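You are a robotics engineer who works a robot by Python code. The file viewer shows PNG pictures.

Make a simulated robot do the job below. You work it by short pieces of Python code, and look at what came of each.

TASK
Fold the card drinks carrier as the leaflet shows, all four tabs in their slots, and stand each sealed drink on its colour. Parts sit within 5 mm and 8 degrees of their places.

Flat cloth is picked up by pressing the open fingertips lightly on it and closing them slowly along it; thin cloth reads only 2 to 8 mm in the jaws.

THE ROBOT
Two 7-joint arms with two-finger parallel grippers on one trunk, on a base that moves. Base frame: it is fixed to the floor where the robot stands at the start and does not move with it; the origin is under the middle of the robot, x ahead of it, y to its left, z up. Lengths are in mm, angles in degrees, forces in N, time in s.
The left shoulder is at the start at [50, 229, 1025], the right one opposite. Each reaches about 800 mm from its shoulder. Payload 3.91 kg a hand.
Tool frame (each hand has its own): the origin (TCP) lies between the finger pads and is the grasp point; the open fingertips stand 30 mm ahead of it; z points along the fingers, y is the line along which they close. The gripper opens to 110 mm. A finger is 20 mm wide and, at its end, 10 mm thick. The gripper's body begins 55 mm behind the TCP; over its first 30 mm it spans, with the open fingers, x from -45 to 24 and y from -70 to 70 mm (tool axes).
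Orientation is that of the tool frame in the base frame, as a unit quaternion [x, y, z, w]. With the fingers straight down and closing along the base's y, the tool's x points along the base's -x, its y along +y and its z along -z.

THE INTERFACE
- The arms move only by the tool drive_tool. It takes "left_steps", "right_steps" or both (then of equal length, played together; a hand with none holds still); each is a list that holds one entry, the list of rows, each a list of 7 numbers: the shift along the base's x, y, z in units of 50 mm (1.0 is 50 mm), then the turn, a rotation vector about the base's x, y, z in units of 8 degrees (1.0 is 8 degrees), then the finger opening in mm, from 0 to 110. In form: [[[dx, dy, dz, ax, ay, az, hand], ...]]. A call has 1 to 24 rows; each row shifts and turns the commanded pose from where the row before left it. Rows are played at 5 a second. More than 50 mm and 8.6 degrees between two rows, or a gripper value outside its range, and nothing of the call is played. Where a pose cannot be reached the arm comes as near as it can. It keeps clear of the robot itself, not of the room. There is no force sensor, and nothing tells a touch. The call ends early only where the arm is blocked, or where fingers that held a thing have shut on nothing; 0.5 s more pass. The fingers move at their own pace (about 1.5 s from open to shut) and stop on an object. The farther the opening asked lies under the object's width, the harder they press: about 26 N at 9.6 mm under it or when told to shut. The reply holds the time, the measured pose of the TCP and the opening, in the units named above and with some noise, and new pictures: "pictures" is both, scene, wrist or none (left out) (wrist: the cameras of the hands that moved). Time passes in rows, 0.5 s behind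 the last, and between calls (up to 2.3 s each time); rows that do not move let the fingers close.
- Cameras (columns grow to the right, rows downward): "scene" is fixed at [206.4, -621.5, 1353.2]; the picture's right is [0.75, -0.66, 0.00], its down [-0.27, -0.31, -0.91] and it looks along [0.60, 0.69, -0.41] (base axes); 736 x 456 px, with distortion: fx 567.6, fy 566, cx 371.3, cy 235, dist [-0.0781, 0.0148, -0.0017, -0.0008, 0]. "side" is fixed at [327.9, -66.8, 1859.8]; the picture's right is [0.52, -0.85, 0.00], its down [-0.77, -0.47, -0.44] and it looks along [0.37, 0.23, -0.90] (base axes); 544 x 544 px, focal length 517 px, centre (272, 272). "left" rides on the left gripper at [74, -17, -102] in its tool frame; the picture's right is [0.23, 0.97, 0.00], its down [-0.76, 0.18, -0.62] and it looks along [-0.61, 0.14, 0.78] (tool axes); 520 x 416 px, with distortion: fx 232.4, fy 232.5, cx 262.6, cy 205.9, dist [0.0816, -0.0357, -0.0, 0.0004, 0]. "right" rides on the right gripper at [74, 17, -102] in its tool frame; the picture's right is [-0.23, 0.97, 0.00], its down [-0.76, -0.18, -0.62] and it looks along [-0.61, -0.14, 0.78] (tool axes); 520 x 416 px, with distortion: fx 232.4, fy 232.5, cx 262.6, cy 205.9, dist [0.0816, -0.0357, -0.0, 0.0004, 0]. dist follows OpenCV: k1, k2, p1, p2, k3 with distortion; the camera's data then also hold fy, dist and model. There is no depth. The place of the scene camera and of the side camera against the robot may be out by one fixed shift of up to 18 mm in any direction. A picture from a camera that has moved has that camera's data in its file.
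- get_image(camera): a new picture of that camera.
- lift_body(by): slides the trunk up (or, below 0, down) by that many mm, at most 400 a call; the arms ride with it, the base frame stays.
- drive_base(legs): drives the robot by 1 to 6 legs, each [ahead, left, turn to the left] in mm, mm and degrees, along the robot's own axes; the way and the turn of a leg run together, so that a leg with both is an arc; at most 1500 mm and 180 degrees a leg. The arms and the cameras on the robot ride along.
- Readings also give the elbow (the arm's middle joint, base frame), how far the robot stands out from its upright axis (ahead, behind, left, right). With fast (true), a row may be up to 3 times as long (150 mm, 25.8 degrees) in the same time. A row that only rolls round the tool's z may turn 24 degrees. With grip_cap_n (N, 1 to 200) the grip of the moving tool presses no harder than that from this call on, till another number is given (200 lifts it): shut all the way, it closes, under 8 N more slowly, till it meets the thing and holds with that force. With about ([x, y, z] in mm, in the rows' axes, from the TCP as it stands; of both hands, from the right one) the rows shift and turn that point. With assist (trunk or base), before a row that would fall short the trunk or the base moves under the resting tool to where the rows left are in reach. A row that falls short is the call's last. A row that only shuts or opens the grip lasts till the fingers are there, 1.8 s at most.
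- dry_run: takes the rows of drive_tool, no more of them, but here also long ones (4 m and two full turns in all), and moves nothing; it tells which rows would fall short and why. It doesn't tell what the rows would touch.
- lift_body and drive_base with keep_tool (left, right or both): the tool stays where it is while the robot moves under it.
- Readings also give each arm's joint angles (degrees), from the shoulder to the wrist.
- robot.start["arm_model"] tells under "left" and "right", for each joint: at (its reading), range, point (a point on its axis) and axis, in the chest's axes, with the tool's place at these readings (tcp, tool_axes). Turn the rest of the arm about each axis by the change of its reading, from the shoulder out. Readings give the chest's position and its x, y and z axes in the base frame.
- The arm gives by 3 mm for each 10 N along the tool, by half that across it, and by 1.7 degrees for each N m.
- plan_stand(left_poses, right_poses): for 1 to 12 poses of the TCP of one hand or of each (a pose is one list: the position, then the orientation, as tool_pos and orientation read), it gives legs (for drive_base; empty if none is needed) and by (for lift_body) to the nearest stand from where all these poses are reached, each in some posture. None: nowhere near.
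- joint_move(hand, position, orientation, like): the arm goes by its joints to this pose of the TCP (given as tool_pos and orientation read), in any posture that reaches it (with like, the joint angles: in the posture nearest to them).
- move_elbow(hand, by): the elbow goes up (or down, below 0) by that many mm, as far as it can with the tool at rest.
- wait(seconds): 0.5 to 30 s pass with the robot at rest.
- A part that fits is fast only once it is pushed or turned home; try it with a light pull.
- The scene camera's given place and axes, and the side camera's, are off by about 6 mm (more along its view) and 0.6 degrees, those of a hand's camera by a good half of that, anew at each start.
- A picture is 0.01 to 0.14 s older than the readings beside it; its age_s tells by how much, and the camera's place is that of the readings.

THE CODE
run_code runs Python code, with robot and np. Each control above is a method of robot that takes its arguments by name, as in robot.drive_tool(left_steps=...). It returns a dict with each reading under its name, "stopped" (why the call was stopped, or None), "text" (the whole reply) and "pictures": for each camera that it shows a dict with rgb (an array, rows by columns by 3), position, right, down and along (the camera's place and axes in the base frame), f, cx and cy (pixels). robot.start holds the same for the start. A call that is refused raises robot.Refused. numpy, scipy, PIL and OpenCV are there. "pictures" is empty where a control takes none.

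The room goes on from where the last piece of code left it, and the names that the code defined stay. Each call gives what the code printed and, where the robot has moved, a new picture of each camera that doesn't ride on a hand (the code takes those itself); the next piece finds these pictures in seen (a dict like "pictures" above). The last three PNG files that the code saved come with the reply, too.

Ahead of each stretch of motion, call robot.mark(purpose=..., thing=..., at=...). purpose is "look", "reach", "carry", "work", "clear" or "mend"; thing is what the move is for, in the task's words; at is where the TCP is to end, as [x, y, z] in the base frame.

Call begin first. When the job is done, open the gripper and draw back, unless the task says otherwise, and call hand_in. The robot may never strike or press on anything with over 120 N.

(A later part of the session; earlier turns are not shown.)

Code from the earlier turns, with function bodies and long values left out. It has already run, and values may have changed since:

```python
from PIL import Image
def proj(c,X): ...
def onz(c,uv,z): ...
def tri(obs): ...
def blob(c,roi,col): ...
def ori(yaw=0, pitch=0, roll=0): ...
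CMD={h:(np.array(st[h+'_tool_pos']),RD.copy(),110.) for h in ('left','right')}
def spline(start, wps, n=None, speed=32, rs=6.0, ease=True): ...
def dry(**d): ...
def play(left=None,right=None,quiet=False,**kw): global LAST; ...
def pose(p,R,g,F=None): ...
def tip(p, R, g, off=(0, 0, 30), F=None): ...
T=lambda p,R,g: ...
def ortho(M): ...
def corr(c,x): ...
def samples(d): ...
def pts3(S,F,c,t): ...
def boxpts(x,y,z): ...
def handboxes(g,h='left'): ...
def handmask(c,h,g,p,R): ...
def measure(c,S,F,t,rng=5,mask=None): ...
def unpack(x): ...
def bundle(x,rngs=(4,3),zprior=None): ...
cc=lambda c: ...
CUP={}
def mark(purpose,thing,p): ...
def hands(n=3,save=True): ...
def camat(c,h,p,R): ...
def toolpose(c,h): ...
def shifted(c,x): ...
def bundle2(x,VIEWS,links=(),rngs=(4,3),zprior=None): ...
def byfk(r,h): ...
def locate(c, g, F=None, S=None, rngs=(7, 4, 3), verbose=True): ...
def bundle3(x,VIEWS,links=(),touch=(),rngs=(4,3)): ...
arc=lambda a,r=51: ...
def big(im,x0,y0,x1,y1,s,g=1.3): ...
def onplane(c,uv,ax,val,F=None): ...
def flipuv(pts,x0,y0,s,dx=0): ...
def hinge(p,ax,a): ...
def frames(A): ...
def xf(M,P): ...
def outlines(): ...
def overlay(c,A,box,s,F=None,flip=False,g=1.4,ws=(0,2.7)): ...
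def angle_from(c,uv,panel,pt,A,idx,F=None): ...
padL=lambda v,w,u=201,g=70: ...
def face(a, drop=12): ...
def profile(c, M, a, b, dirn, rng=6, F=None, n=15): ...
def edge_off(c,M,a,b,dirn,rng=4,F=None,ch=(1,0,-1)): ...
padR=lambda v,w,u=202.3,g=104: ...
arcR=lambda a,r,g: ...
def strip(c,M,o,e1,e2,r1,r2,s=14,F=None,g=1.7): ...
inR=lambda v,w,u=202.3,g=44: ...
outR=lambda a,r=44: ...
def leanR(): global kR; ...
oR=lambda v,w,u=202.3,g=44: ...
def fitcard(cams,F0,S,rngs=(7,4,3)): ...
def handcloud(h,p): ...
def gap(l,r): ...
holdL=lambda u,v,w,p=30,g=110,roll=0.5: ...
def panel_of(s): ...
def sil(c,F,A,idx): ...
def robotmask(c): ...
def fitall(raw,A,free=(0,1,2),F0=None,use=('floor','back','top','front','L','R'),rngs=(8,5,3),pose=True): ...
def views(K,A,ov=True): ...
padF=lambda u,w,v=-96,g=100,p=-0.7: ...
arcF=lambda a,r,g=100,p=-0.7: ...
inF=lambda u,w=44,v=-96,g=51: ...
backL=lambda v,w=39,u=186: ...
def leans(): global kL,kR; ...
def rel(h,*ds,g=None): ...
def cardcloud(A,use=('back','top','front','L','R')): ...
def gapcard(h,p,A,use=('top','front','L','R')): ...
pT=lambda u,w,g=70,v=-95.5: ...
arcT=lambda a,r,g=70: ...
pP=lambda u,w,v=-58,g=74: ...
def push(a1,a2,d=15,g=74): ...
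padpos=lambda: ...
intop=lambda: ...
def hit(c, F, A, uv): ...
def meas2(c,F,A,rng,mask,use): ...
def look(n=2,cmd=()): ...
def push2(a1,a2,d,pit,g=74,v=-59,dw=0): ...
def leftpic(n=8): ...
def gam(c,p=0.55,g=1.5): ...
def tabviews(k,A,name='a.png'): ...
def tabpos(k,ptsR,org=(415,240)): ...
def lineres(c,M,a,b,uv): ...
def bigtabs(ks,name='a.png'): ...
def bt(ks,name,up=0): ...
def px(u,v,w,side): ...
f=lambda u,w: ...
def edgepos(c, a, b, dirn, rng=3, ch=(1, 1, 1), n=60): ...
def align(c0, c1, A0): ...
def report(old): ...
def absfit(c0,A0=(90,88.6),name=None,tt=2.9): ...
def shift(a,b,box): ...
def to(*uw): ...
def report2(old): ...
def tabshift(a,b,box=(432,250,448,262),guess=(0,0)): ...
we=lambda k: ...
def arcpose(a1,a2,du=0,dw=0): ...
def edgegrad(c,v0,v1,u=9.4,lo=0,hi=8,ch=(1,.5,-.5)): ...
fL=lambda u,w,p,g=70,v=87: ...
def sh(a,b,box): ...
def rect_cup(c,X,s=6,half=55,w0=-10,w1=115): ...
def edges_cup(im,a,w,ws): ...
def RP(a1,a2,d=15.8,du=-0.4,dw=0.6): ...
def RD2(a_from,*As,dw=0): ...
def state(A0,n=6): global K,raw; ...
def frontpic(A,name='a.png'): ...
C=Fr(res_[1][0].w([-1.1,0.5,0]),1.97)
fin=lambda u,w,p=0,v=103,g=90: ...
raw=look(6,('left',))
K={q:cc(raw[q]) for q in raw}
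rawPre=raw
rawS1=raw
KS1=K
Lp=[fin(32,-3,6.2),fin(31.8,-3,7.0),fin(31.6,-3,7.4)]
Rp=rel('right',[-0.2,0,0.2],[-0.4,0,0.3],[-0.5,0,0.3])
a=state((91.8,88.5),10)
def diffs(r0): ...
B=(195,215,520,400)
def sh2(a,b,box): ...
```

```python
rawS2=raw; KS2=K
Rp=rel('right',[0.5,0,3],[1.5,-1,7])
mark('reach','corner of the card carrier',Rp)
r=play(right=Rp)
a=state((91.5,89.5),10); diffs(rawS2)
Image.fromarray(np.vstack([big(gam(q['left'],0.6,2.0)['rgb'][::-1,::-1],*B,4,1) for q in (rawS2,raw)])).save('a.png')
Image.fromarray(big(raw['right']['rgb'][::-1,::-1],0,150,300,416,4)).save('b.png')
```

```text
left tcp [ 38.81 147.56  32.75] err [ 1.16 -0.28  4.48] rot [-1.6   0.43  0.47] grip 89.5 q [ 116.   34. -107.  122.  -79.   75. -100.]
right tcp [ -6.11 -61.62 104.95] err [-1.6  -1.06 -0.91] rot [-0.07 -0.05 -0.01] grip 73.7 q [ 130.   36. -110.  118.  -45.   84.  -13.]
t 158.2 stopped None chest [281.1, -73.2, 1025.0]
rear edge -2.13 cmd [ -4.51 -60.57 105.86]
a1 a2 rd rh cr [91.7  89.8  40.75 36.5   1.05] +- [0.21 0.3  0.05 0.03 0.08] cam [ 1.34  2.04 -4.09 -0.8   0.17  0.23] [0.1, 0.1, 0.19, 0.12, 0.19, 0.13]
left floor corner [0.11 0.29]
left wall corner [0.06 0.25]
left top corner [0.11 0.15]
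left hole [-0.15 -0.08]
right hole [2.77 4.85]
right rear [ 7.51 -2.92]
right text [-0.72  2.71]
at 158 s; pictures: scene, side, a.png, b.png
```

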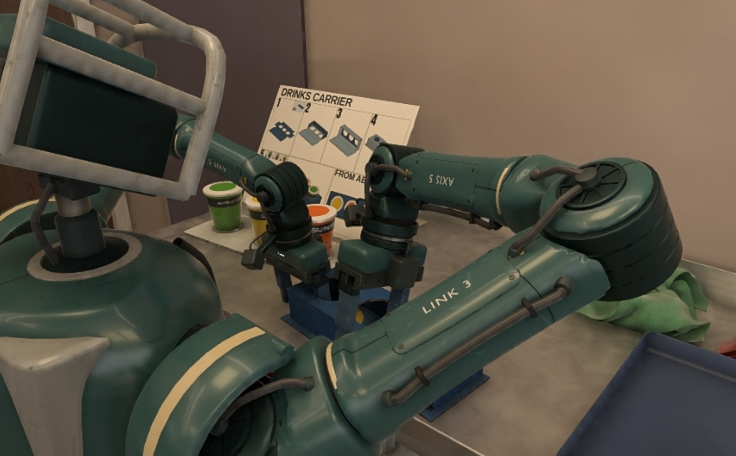

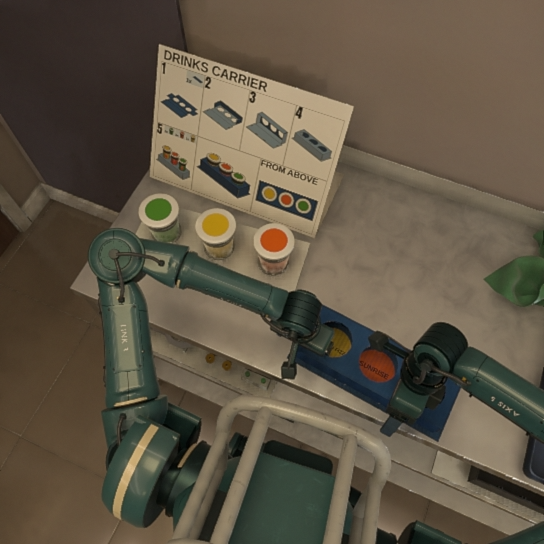

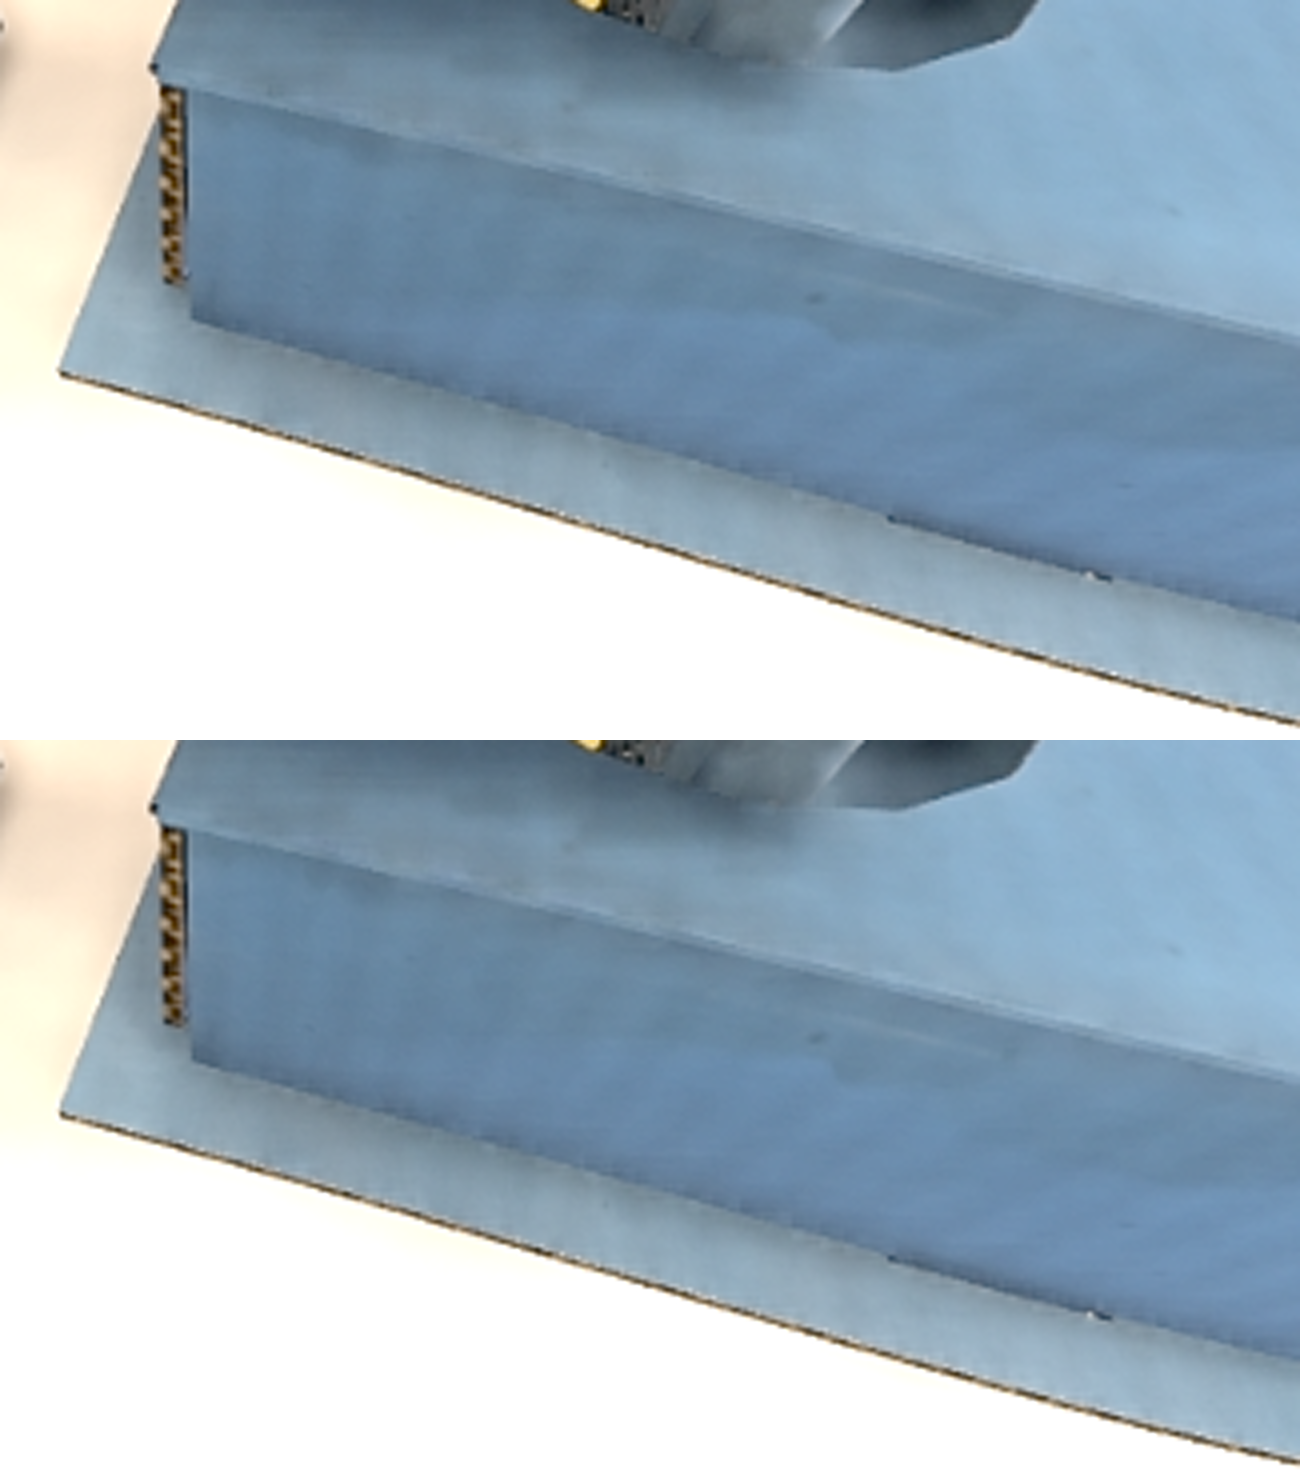

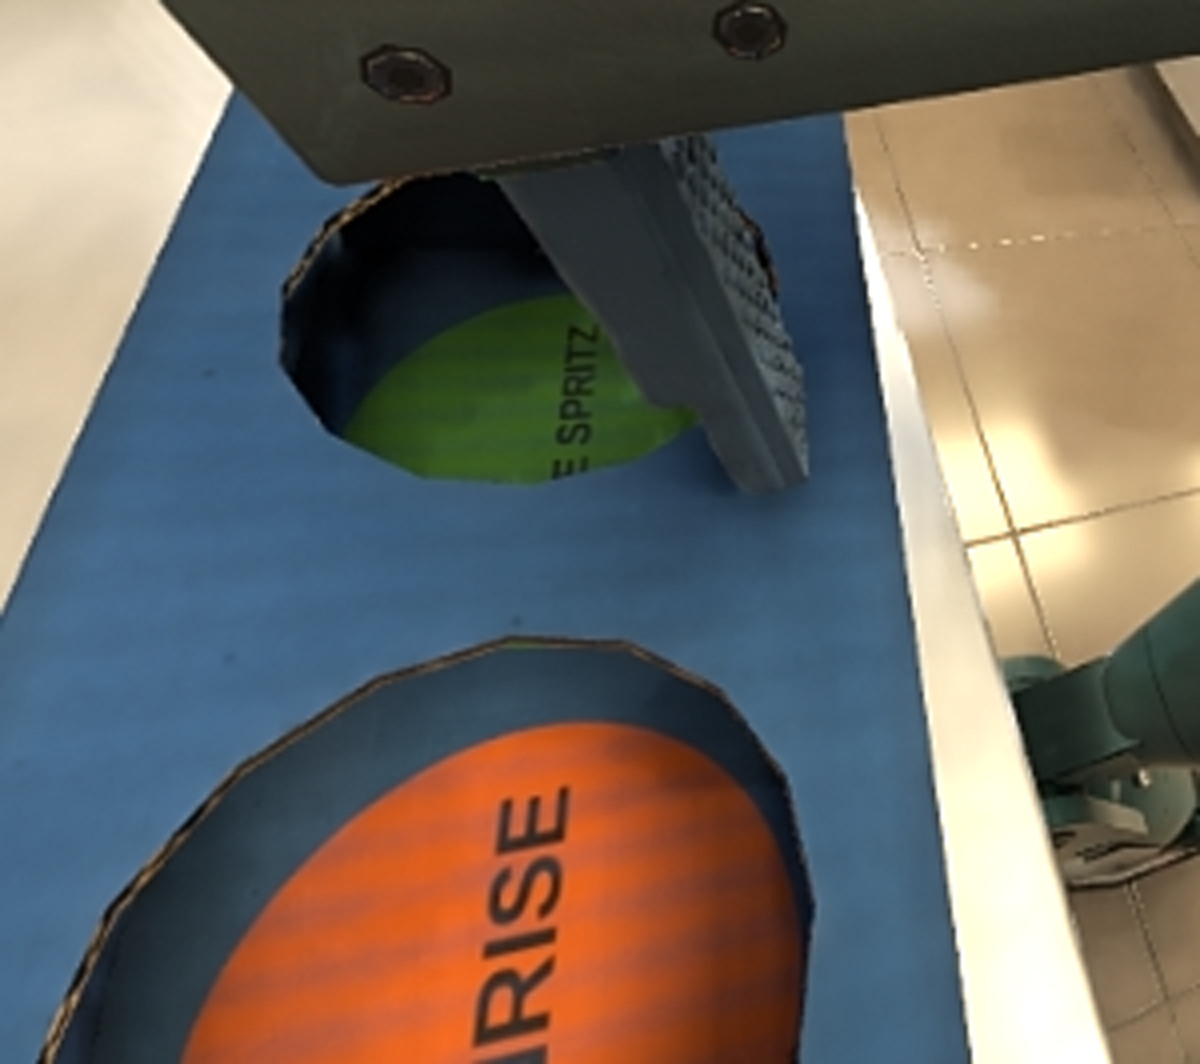

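```python
cor=lambda w,u=21,v=-143,roll=48,p=-8,g=74: tip([u,v,w],ori(-90,p,roll),g,off=(-10,g/2+7,30))
cupL=lambda u,v,w,yaw=0,g=104,p=0,roll=0: pose([u,v,w],ori(yaw,p,roll),g)
print(C.l(CMD['right'][0]+CMD['right'][1]@[-10,44,30]))
for roll in (35,45,55):
    Rp=spline(CMD['right'],[cor(70,27,-105,roll/2,-11),cor(65,roll=roll)],n=10)
    print(roll,[[gap(cupL(62,v,w),cor(57,roll=roll)) for w in (96,125,160)] for v in (94.6,0,-94.6)],[gapcard('right',p,[90,90,90,90,90]) for p in Rp])
    dry(right=Rp+[cor(55,roll=roll)])
for X,yaw in (((146,410),5),((173,289),0),((119,533),35)):
    dry(left=[fin(38,70),cupL(*X,150,yaw),cupL(*X,97,yaw),cupL(*X,205,yaw)]+[cupL(62,v,w) for v,w in ((94,205),(0,205),(-94.6,205),(-94.6,96))])
```

```text
[ 30.23 -70.56  65.5 ]
35 [[135, 134, 134], [42, 39, 40], [1, 1, 1]] [10, 11, 12, 13, 14, 14, 13, 12, 10, 9]
every row is in reach
45 [[157, 163, 164], [68, 69, 69], [1, 1, 1]] [10, 11, 12, 13, 14, 14, 13, 12, 10, 9]
every row is in reach
55 [[159, 165, 176], [69, 78, 94], [12, 5, 5]] [10, 10, 11, 12, 14, 14, 13, 12, 10, 9]
every row is in reach
left hand would fall short: row 6, 7, 8 (row 6: the arm would meet the other arm; short by 36.0 mm and 0.0 degrees; the last pose is in reach with the trunk moved by 250.0 mm; with assist the robot looks for a place from which the rows are in reach)
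left hand would fall short: row 6, 7, 8 (row 6: the arm would meet the other arm; short by 38.0 mm and 0.0 degrees; the last pose is in reach with the trunk moved by 250.0 mm; with assist the robot looks for a place from which the rows are in reach)
left hand would fall short: row 6, 7, 8 (row 6: the arm would meet the other arm; short by 36.0 mm and 0.0 degrees; the last pose is in reach with the trunk moved by 250.0 mm; with assist the robot looks for a place from which the rows are in reach)
at 158 s; pictures: scene, side
```

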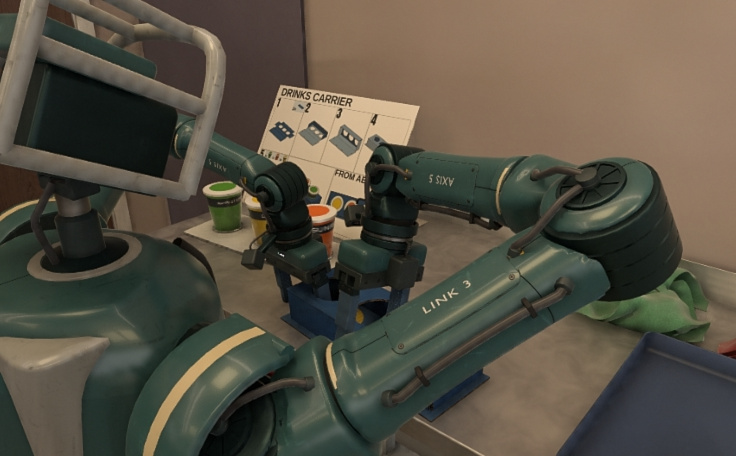

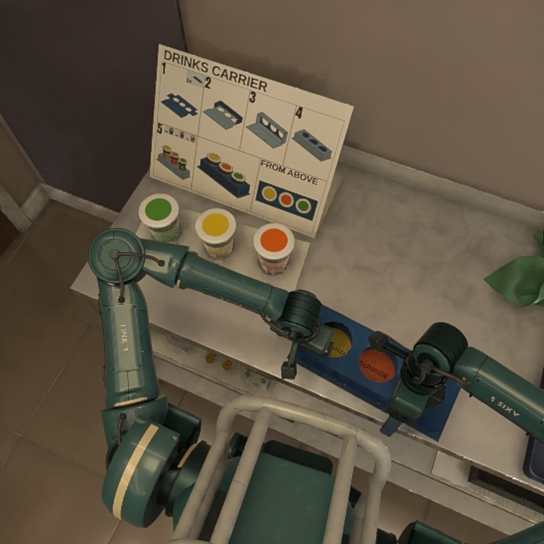

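```python
cor=lambda w,u=21,v=-141,roll=40,p=-8,g=74: tip([u,v,w],ori(-90,p,roll),g,off=(-10,g/2+7,30))
Rp=spline(CMD['right'],[cor(69,26,-105,20,-11),cor(63.5)],n=9)
mark('reach','corner of the card carrier',Rp)
r=play(right=Rp)
raw=look(8,('right',)); K={q:cc(raw[q]) for q in raw}; rawS3=raw; views(K,[90.3,89.8,90,90,90])
```

```text
left tcp [ 38.79 147.06  32.25] err [ 1.14 -0.78  3.98] rot [-1.47  0.42  0.25] grip 89.8 q [ 116.   34. -107.  122.  -79.   75. -100.]
right tcp [ -19.32 -157.72   95.75] err [-0.92 -1.35 -1.62] rot [-0.07  0.12 -0.08] grip 73.7 q [ 125.   85. -109.  133.  -46.   73.  -42.]
t 160.4 stopped None chest [281.1, -73.2, 1025.3]
at 160 s; pictures: scene, side, a.png, b.png, c.png
```

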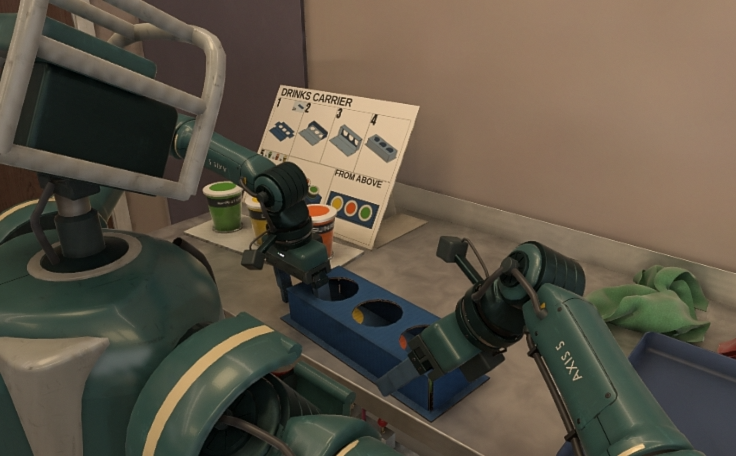

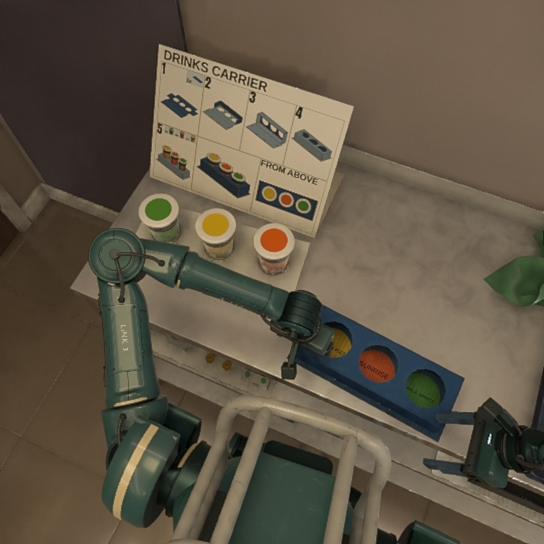

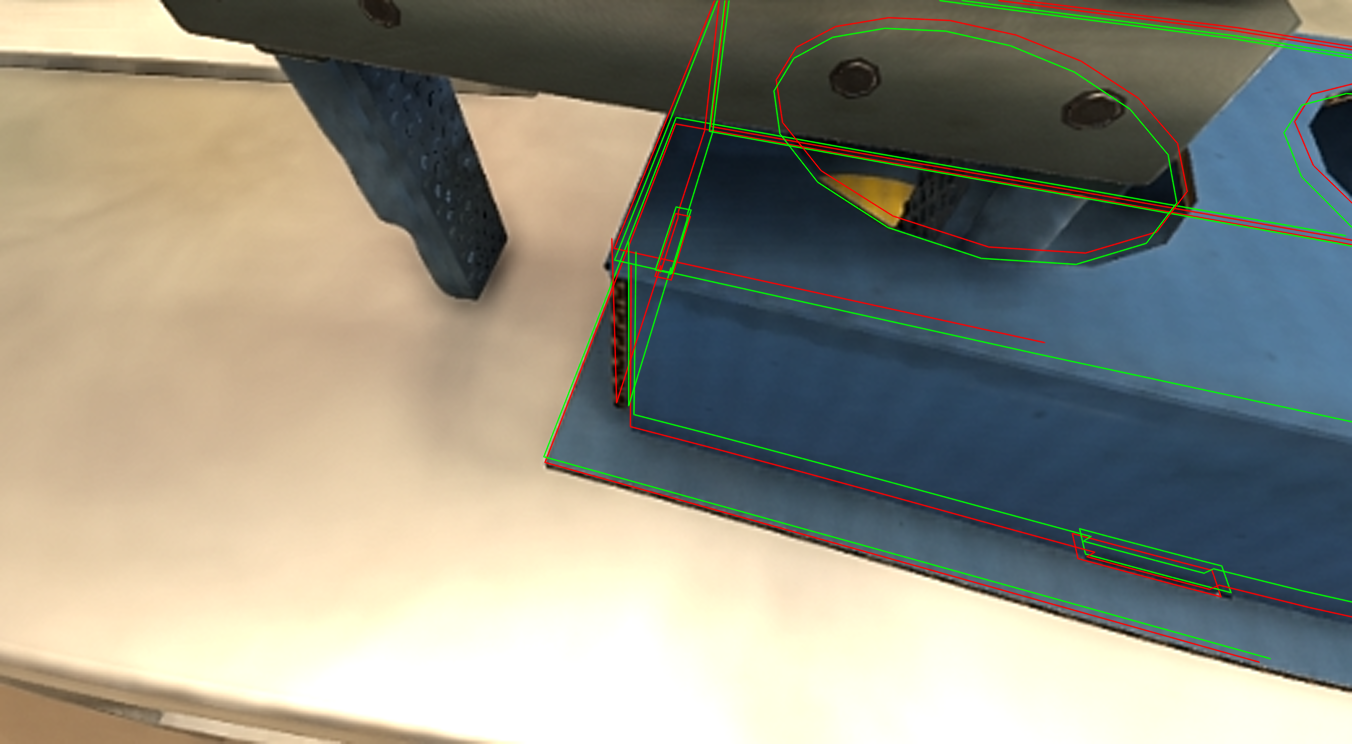

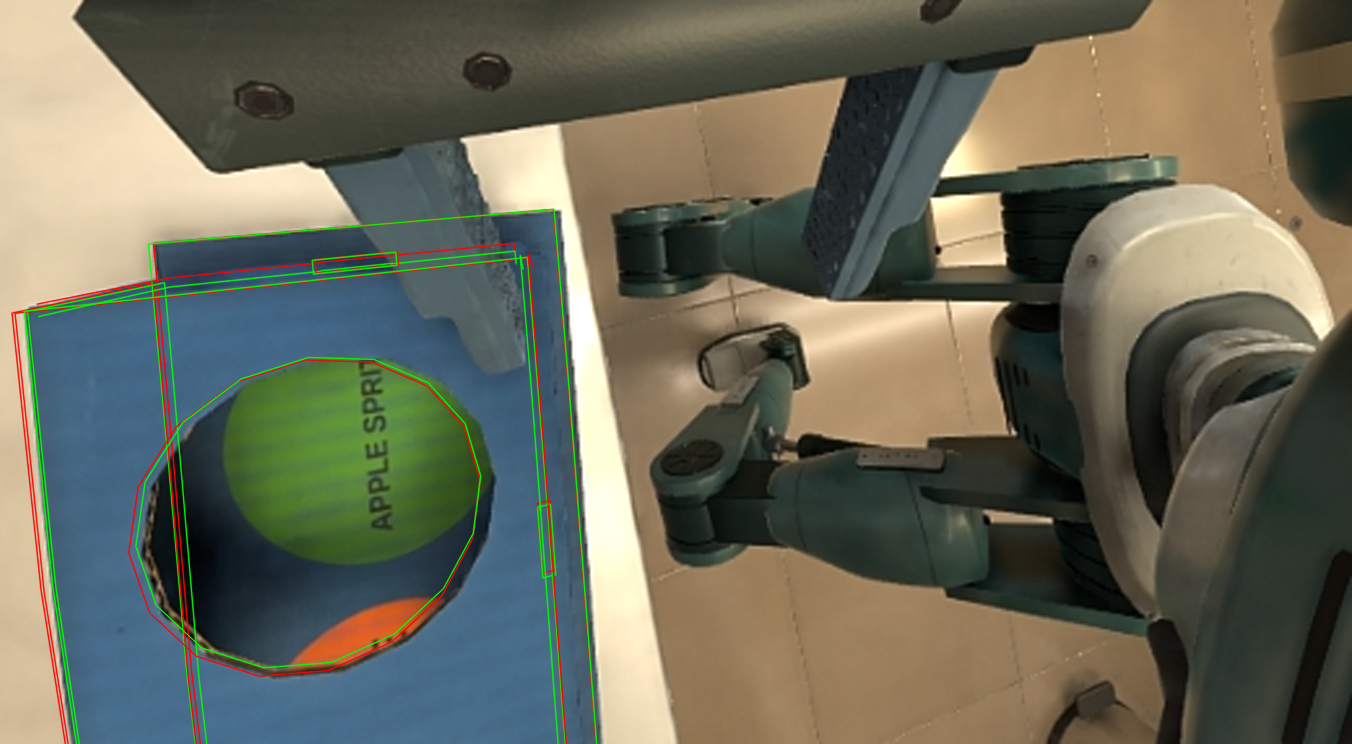

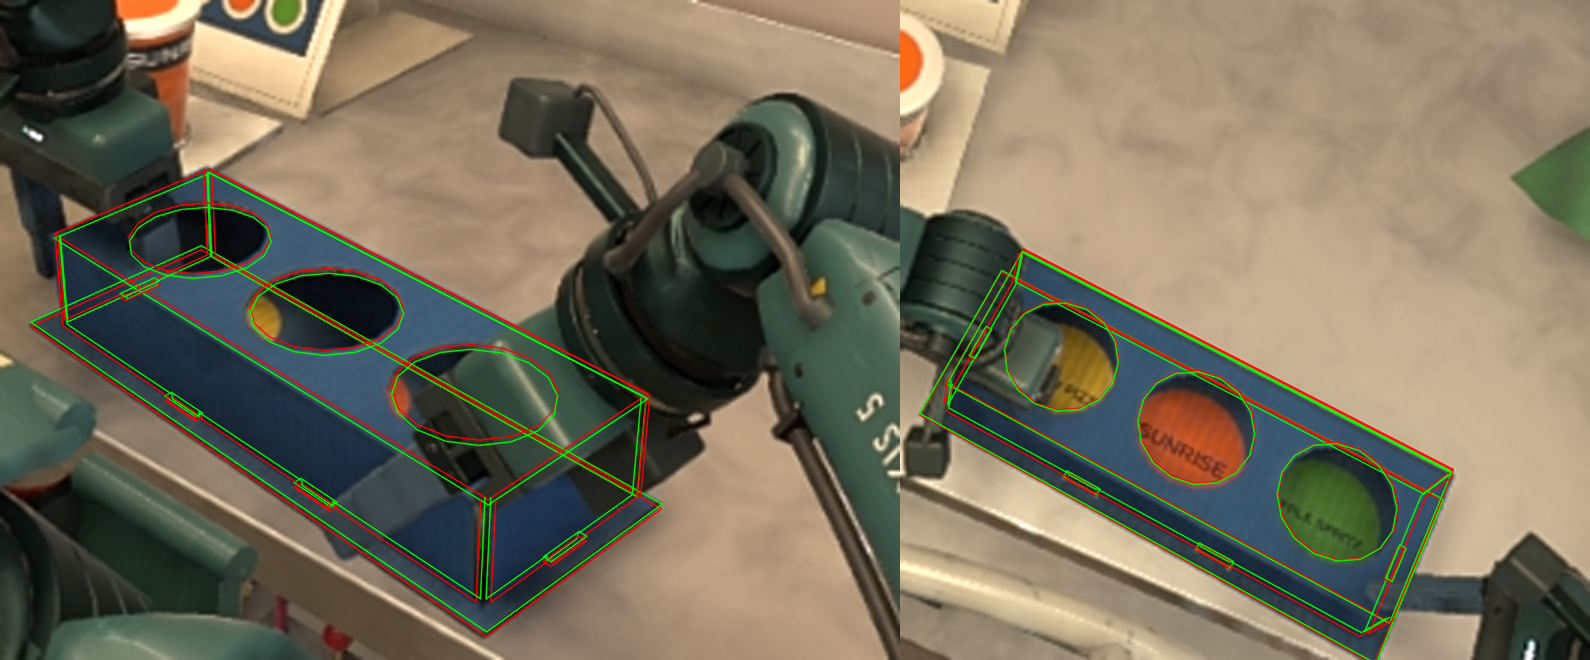

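```python
Lp=[fin(32,-3,6),fin(32,-2.5,4.8),fin(32.2,-2,3.6),fin(32.5,-1,2.2),fin(33,0,1)]
Rp=[cor(w) for w in (62.8,61.6,60.8,60.5,60.5)]
mark('work','top panel of the card carrier',Lp)
r=play(left=Lp,right=Rp)
raw=look(8,('right',)); K={q:cc(raw[q]) for q in raw}; rawS4=raw; views(K,[90.3,89.8,90,90,90])
Image.fromarray(np.vstack([big(gam(q['left'],0.6,2.0)['rgb'][::-1,::-1],*B,4,1) for q in (rawS3,raw)])).save('c.png')
```

```text
left tcp [ 41.77 146.36  31.65] err [-0.7  -1.49  1.25] rot [-0.89 -0.14 -0.14] grip 90.0 q [ 115.   33. -106.  118.  -73.   78. -105.]
right tcp [ -20.58 -156.58   92.85] err [-2.18 -0.21 -1.52] rot [-0.33  0.16  0.03] grip 73.7 q [ 124.   85. -109.  133.  -46.   73.  -42.]
t 161.8 stopped None chest [281.0, -73.2, 1025.2]
at 162 s; pictures: scene, side, a.png, b.png, c.png
```

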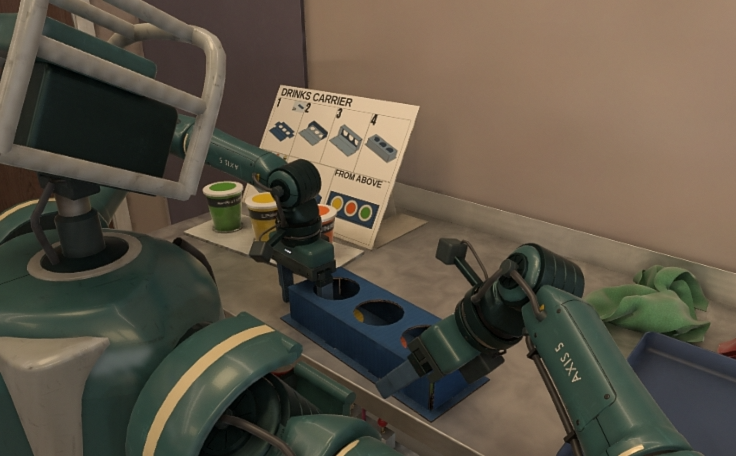

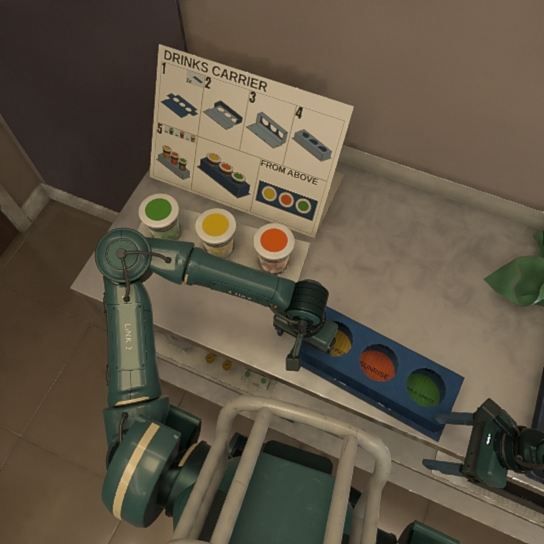

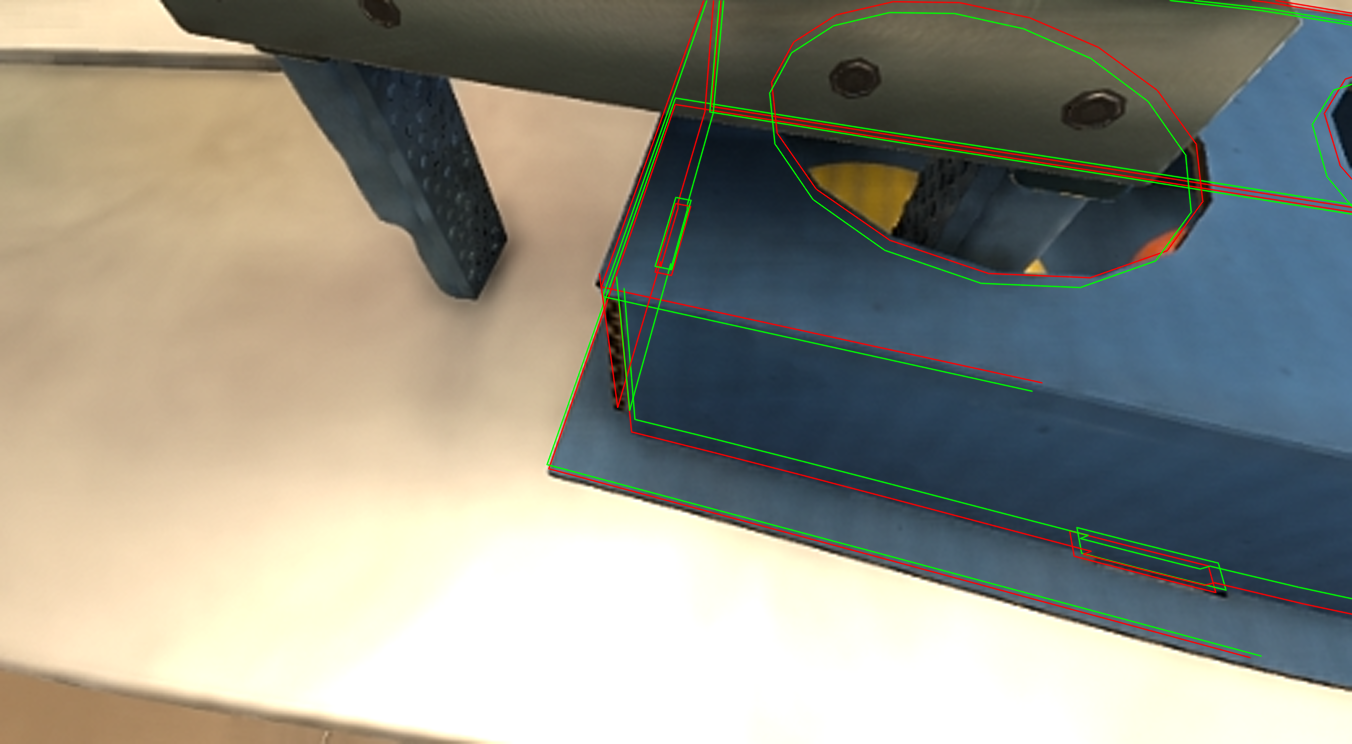

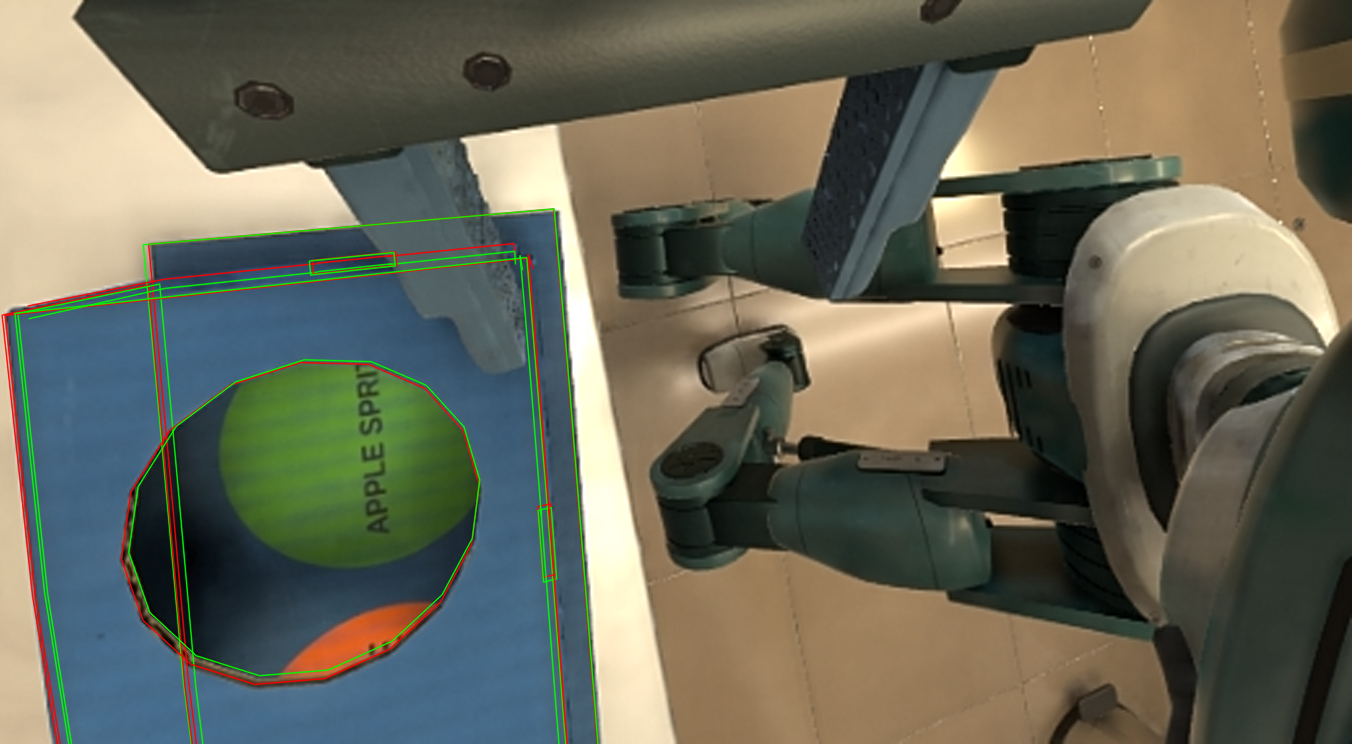

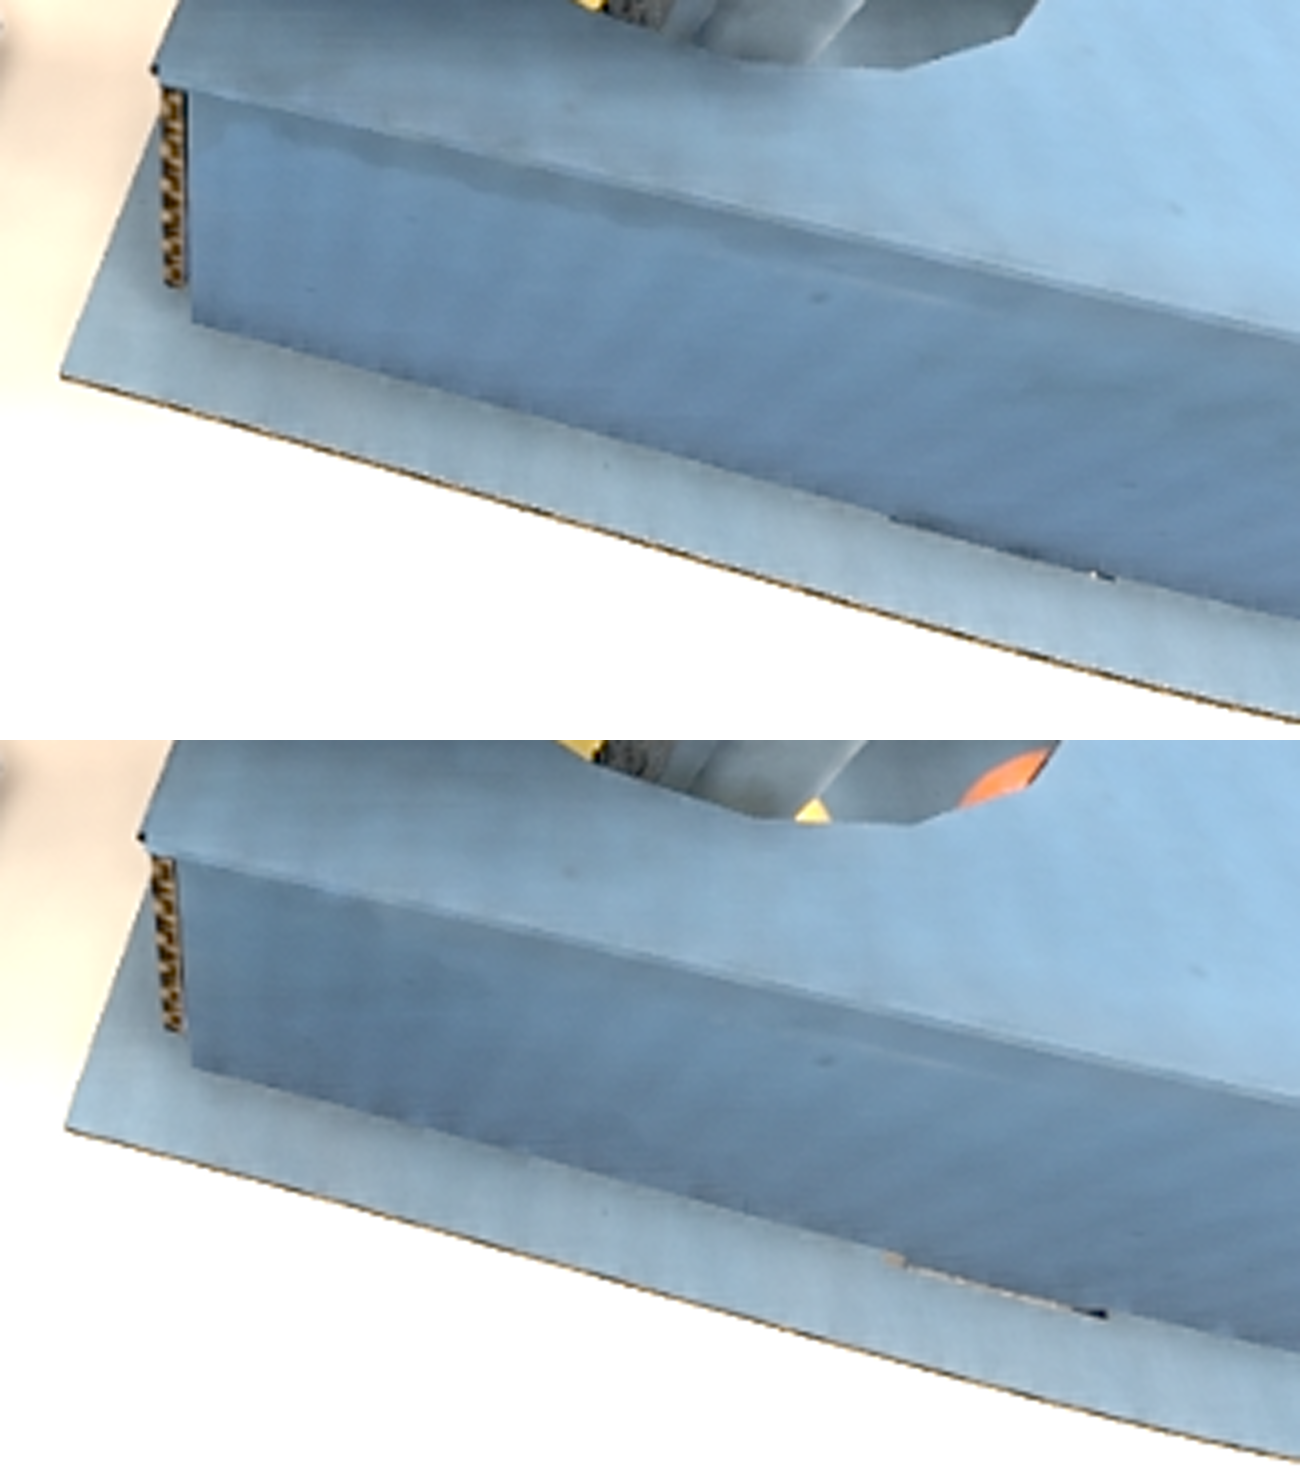

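```python
Rp=[cor(59,20.2),cor(57,19.4),cor(55,19.2),cor(53.5,19.2)]
mark('work','tabs of the card carrier',Rp)
r=play(right=Rp)
raw=look(12); K={q:cc(raw[q]) for q in raw}; rawH2=raw; KH2=K; views(K,[90.3,89.8,90,90,90])
Image.fromarray(np.vstack([big(gam(q['left'],0.6,2.0)['rgb'][::-1,::-1],*B,4,1) for q in (rawS4,raw)])).save('a.png')
for col in 'yog':
    X=CUP[col]; obs=[]
    for c in ('scene','side'):
        uv=proj(K[c],X)[0].astype(int); ry=7 if c=='scene' else 15
        try: e=blob(K[c],(uv[0]-18,uv[1]-ry,uv[0]+18,uv[1]+ry+1),col); obs.append((K[c],e[0]))
        except Exception as ex: print(col,c,'none')
    print(col,C.l(tri(obs)[0]) if len(obs)==2 else '', C.l(onz(K['side'],obs[-1][1],C.o[2]+100)[0]))
```

```text
left tcp [ 41.67 146.36  31.75] err [-0.8  -1.48  1.35] rot [-0.78 -0.37  0.09] grip 89.9 q [ 115.   33. -106.  118.  -74.   78. -105.]
right tcp [ -21.51 -157.55   90.45] err [-1.32 -1.18  3.08] rot [ 0.13 -0.47  0.12] grip 73.4 q [ 124.   86. -109.  134.  -47.   72.  -42.]
t 162.8 stopped None chest [281.5, -73.7, 1025.5]
y [144.15 409.48 102.34] [146.02 410.18 100.  ]
o [182.04 286.99  96.62] [173.64 288.97 100.  ]
g [118.12 532.45 100.9 ] [118.91 532.83 100.  ]
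at 163 s; pictures: scene, side, b.png, c.png, a.png
```

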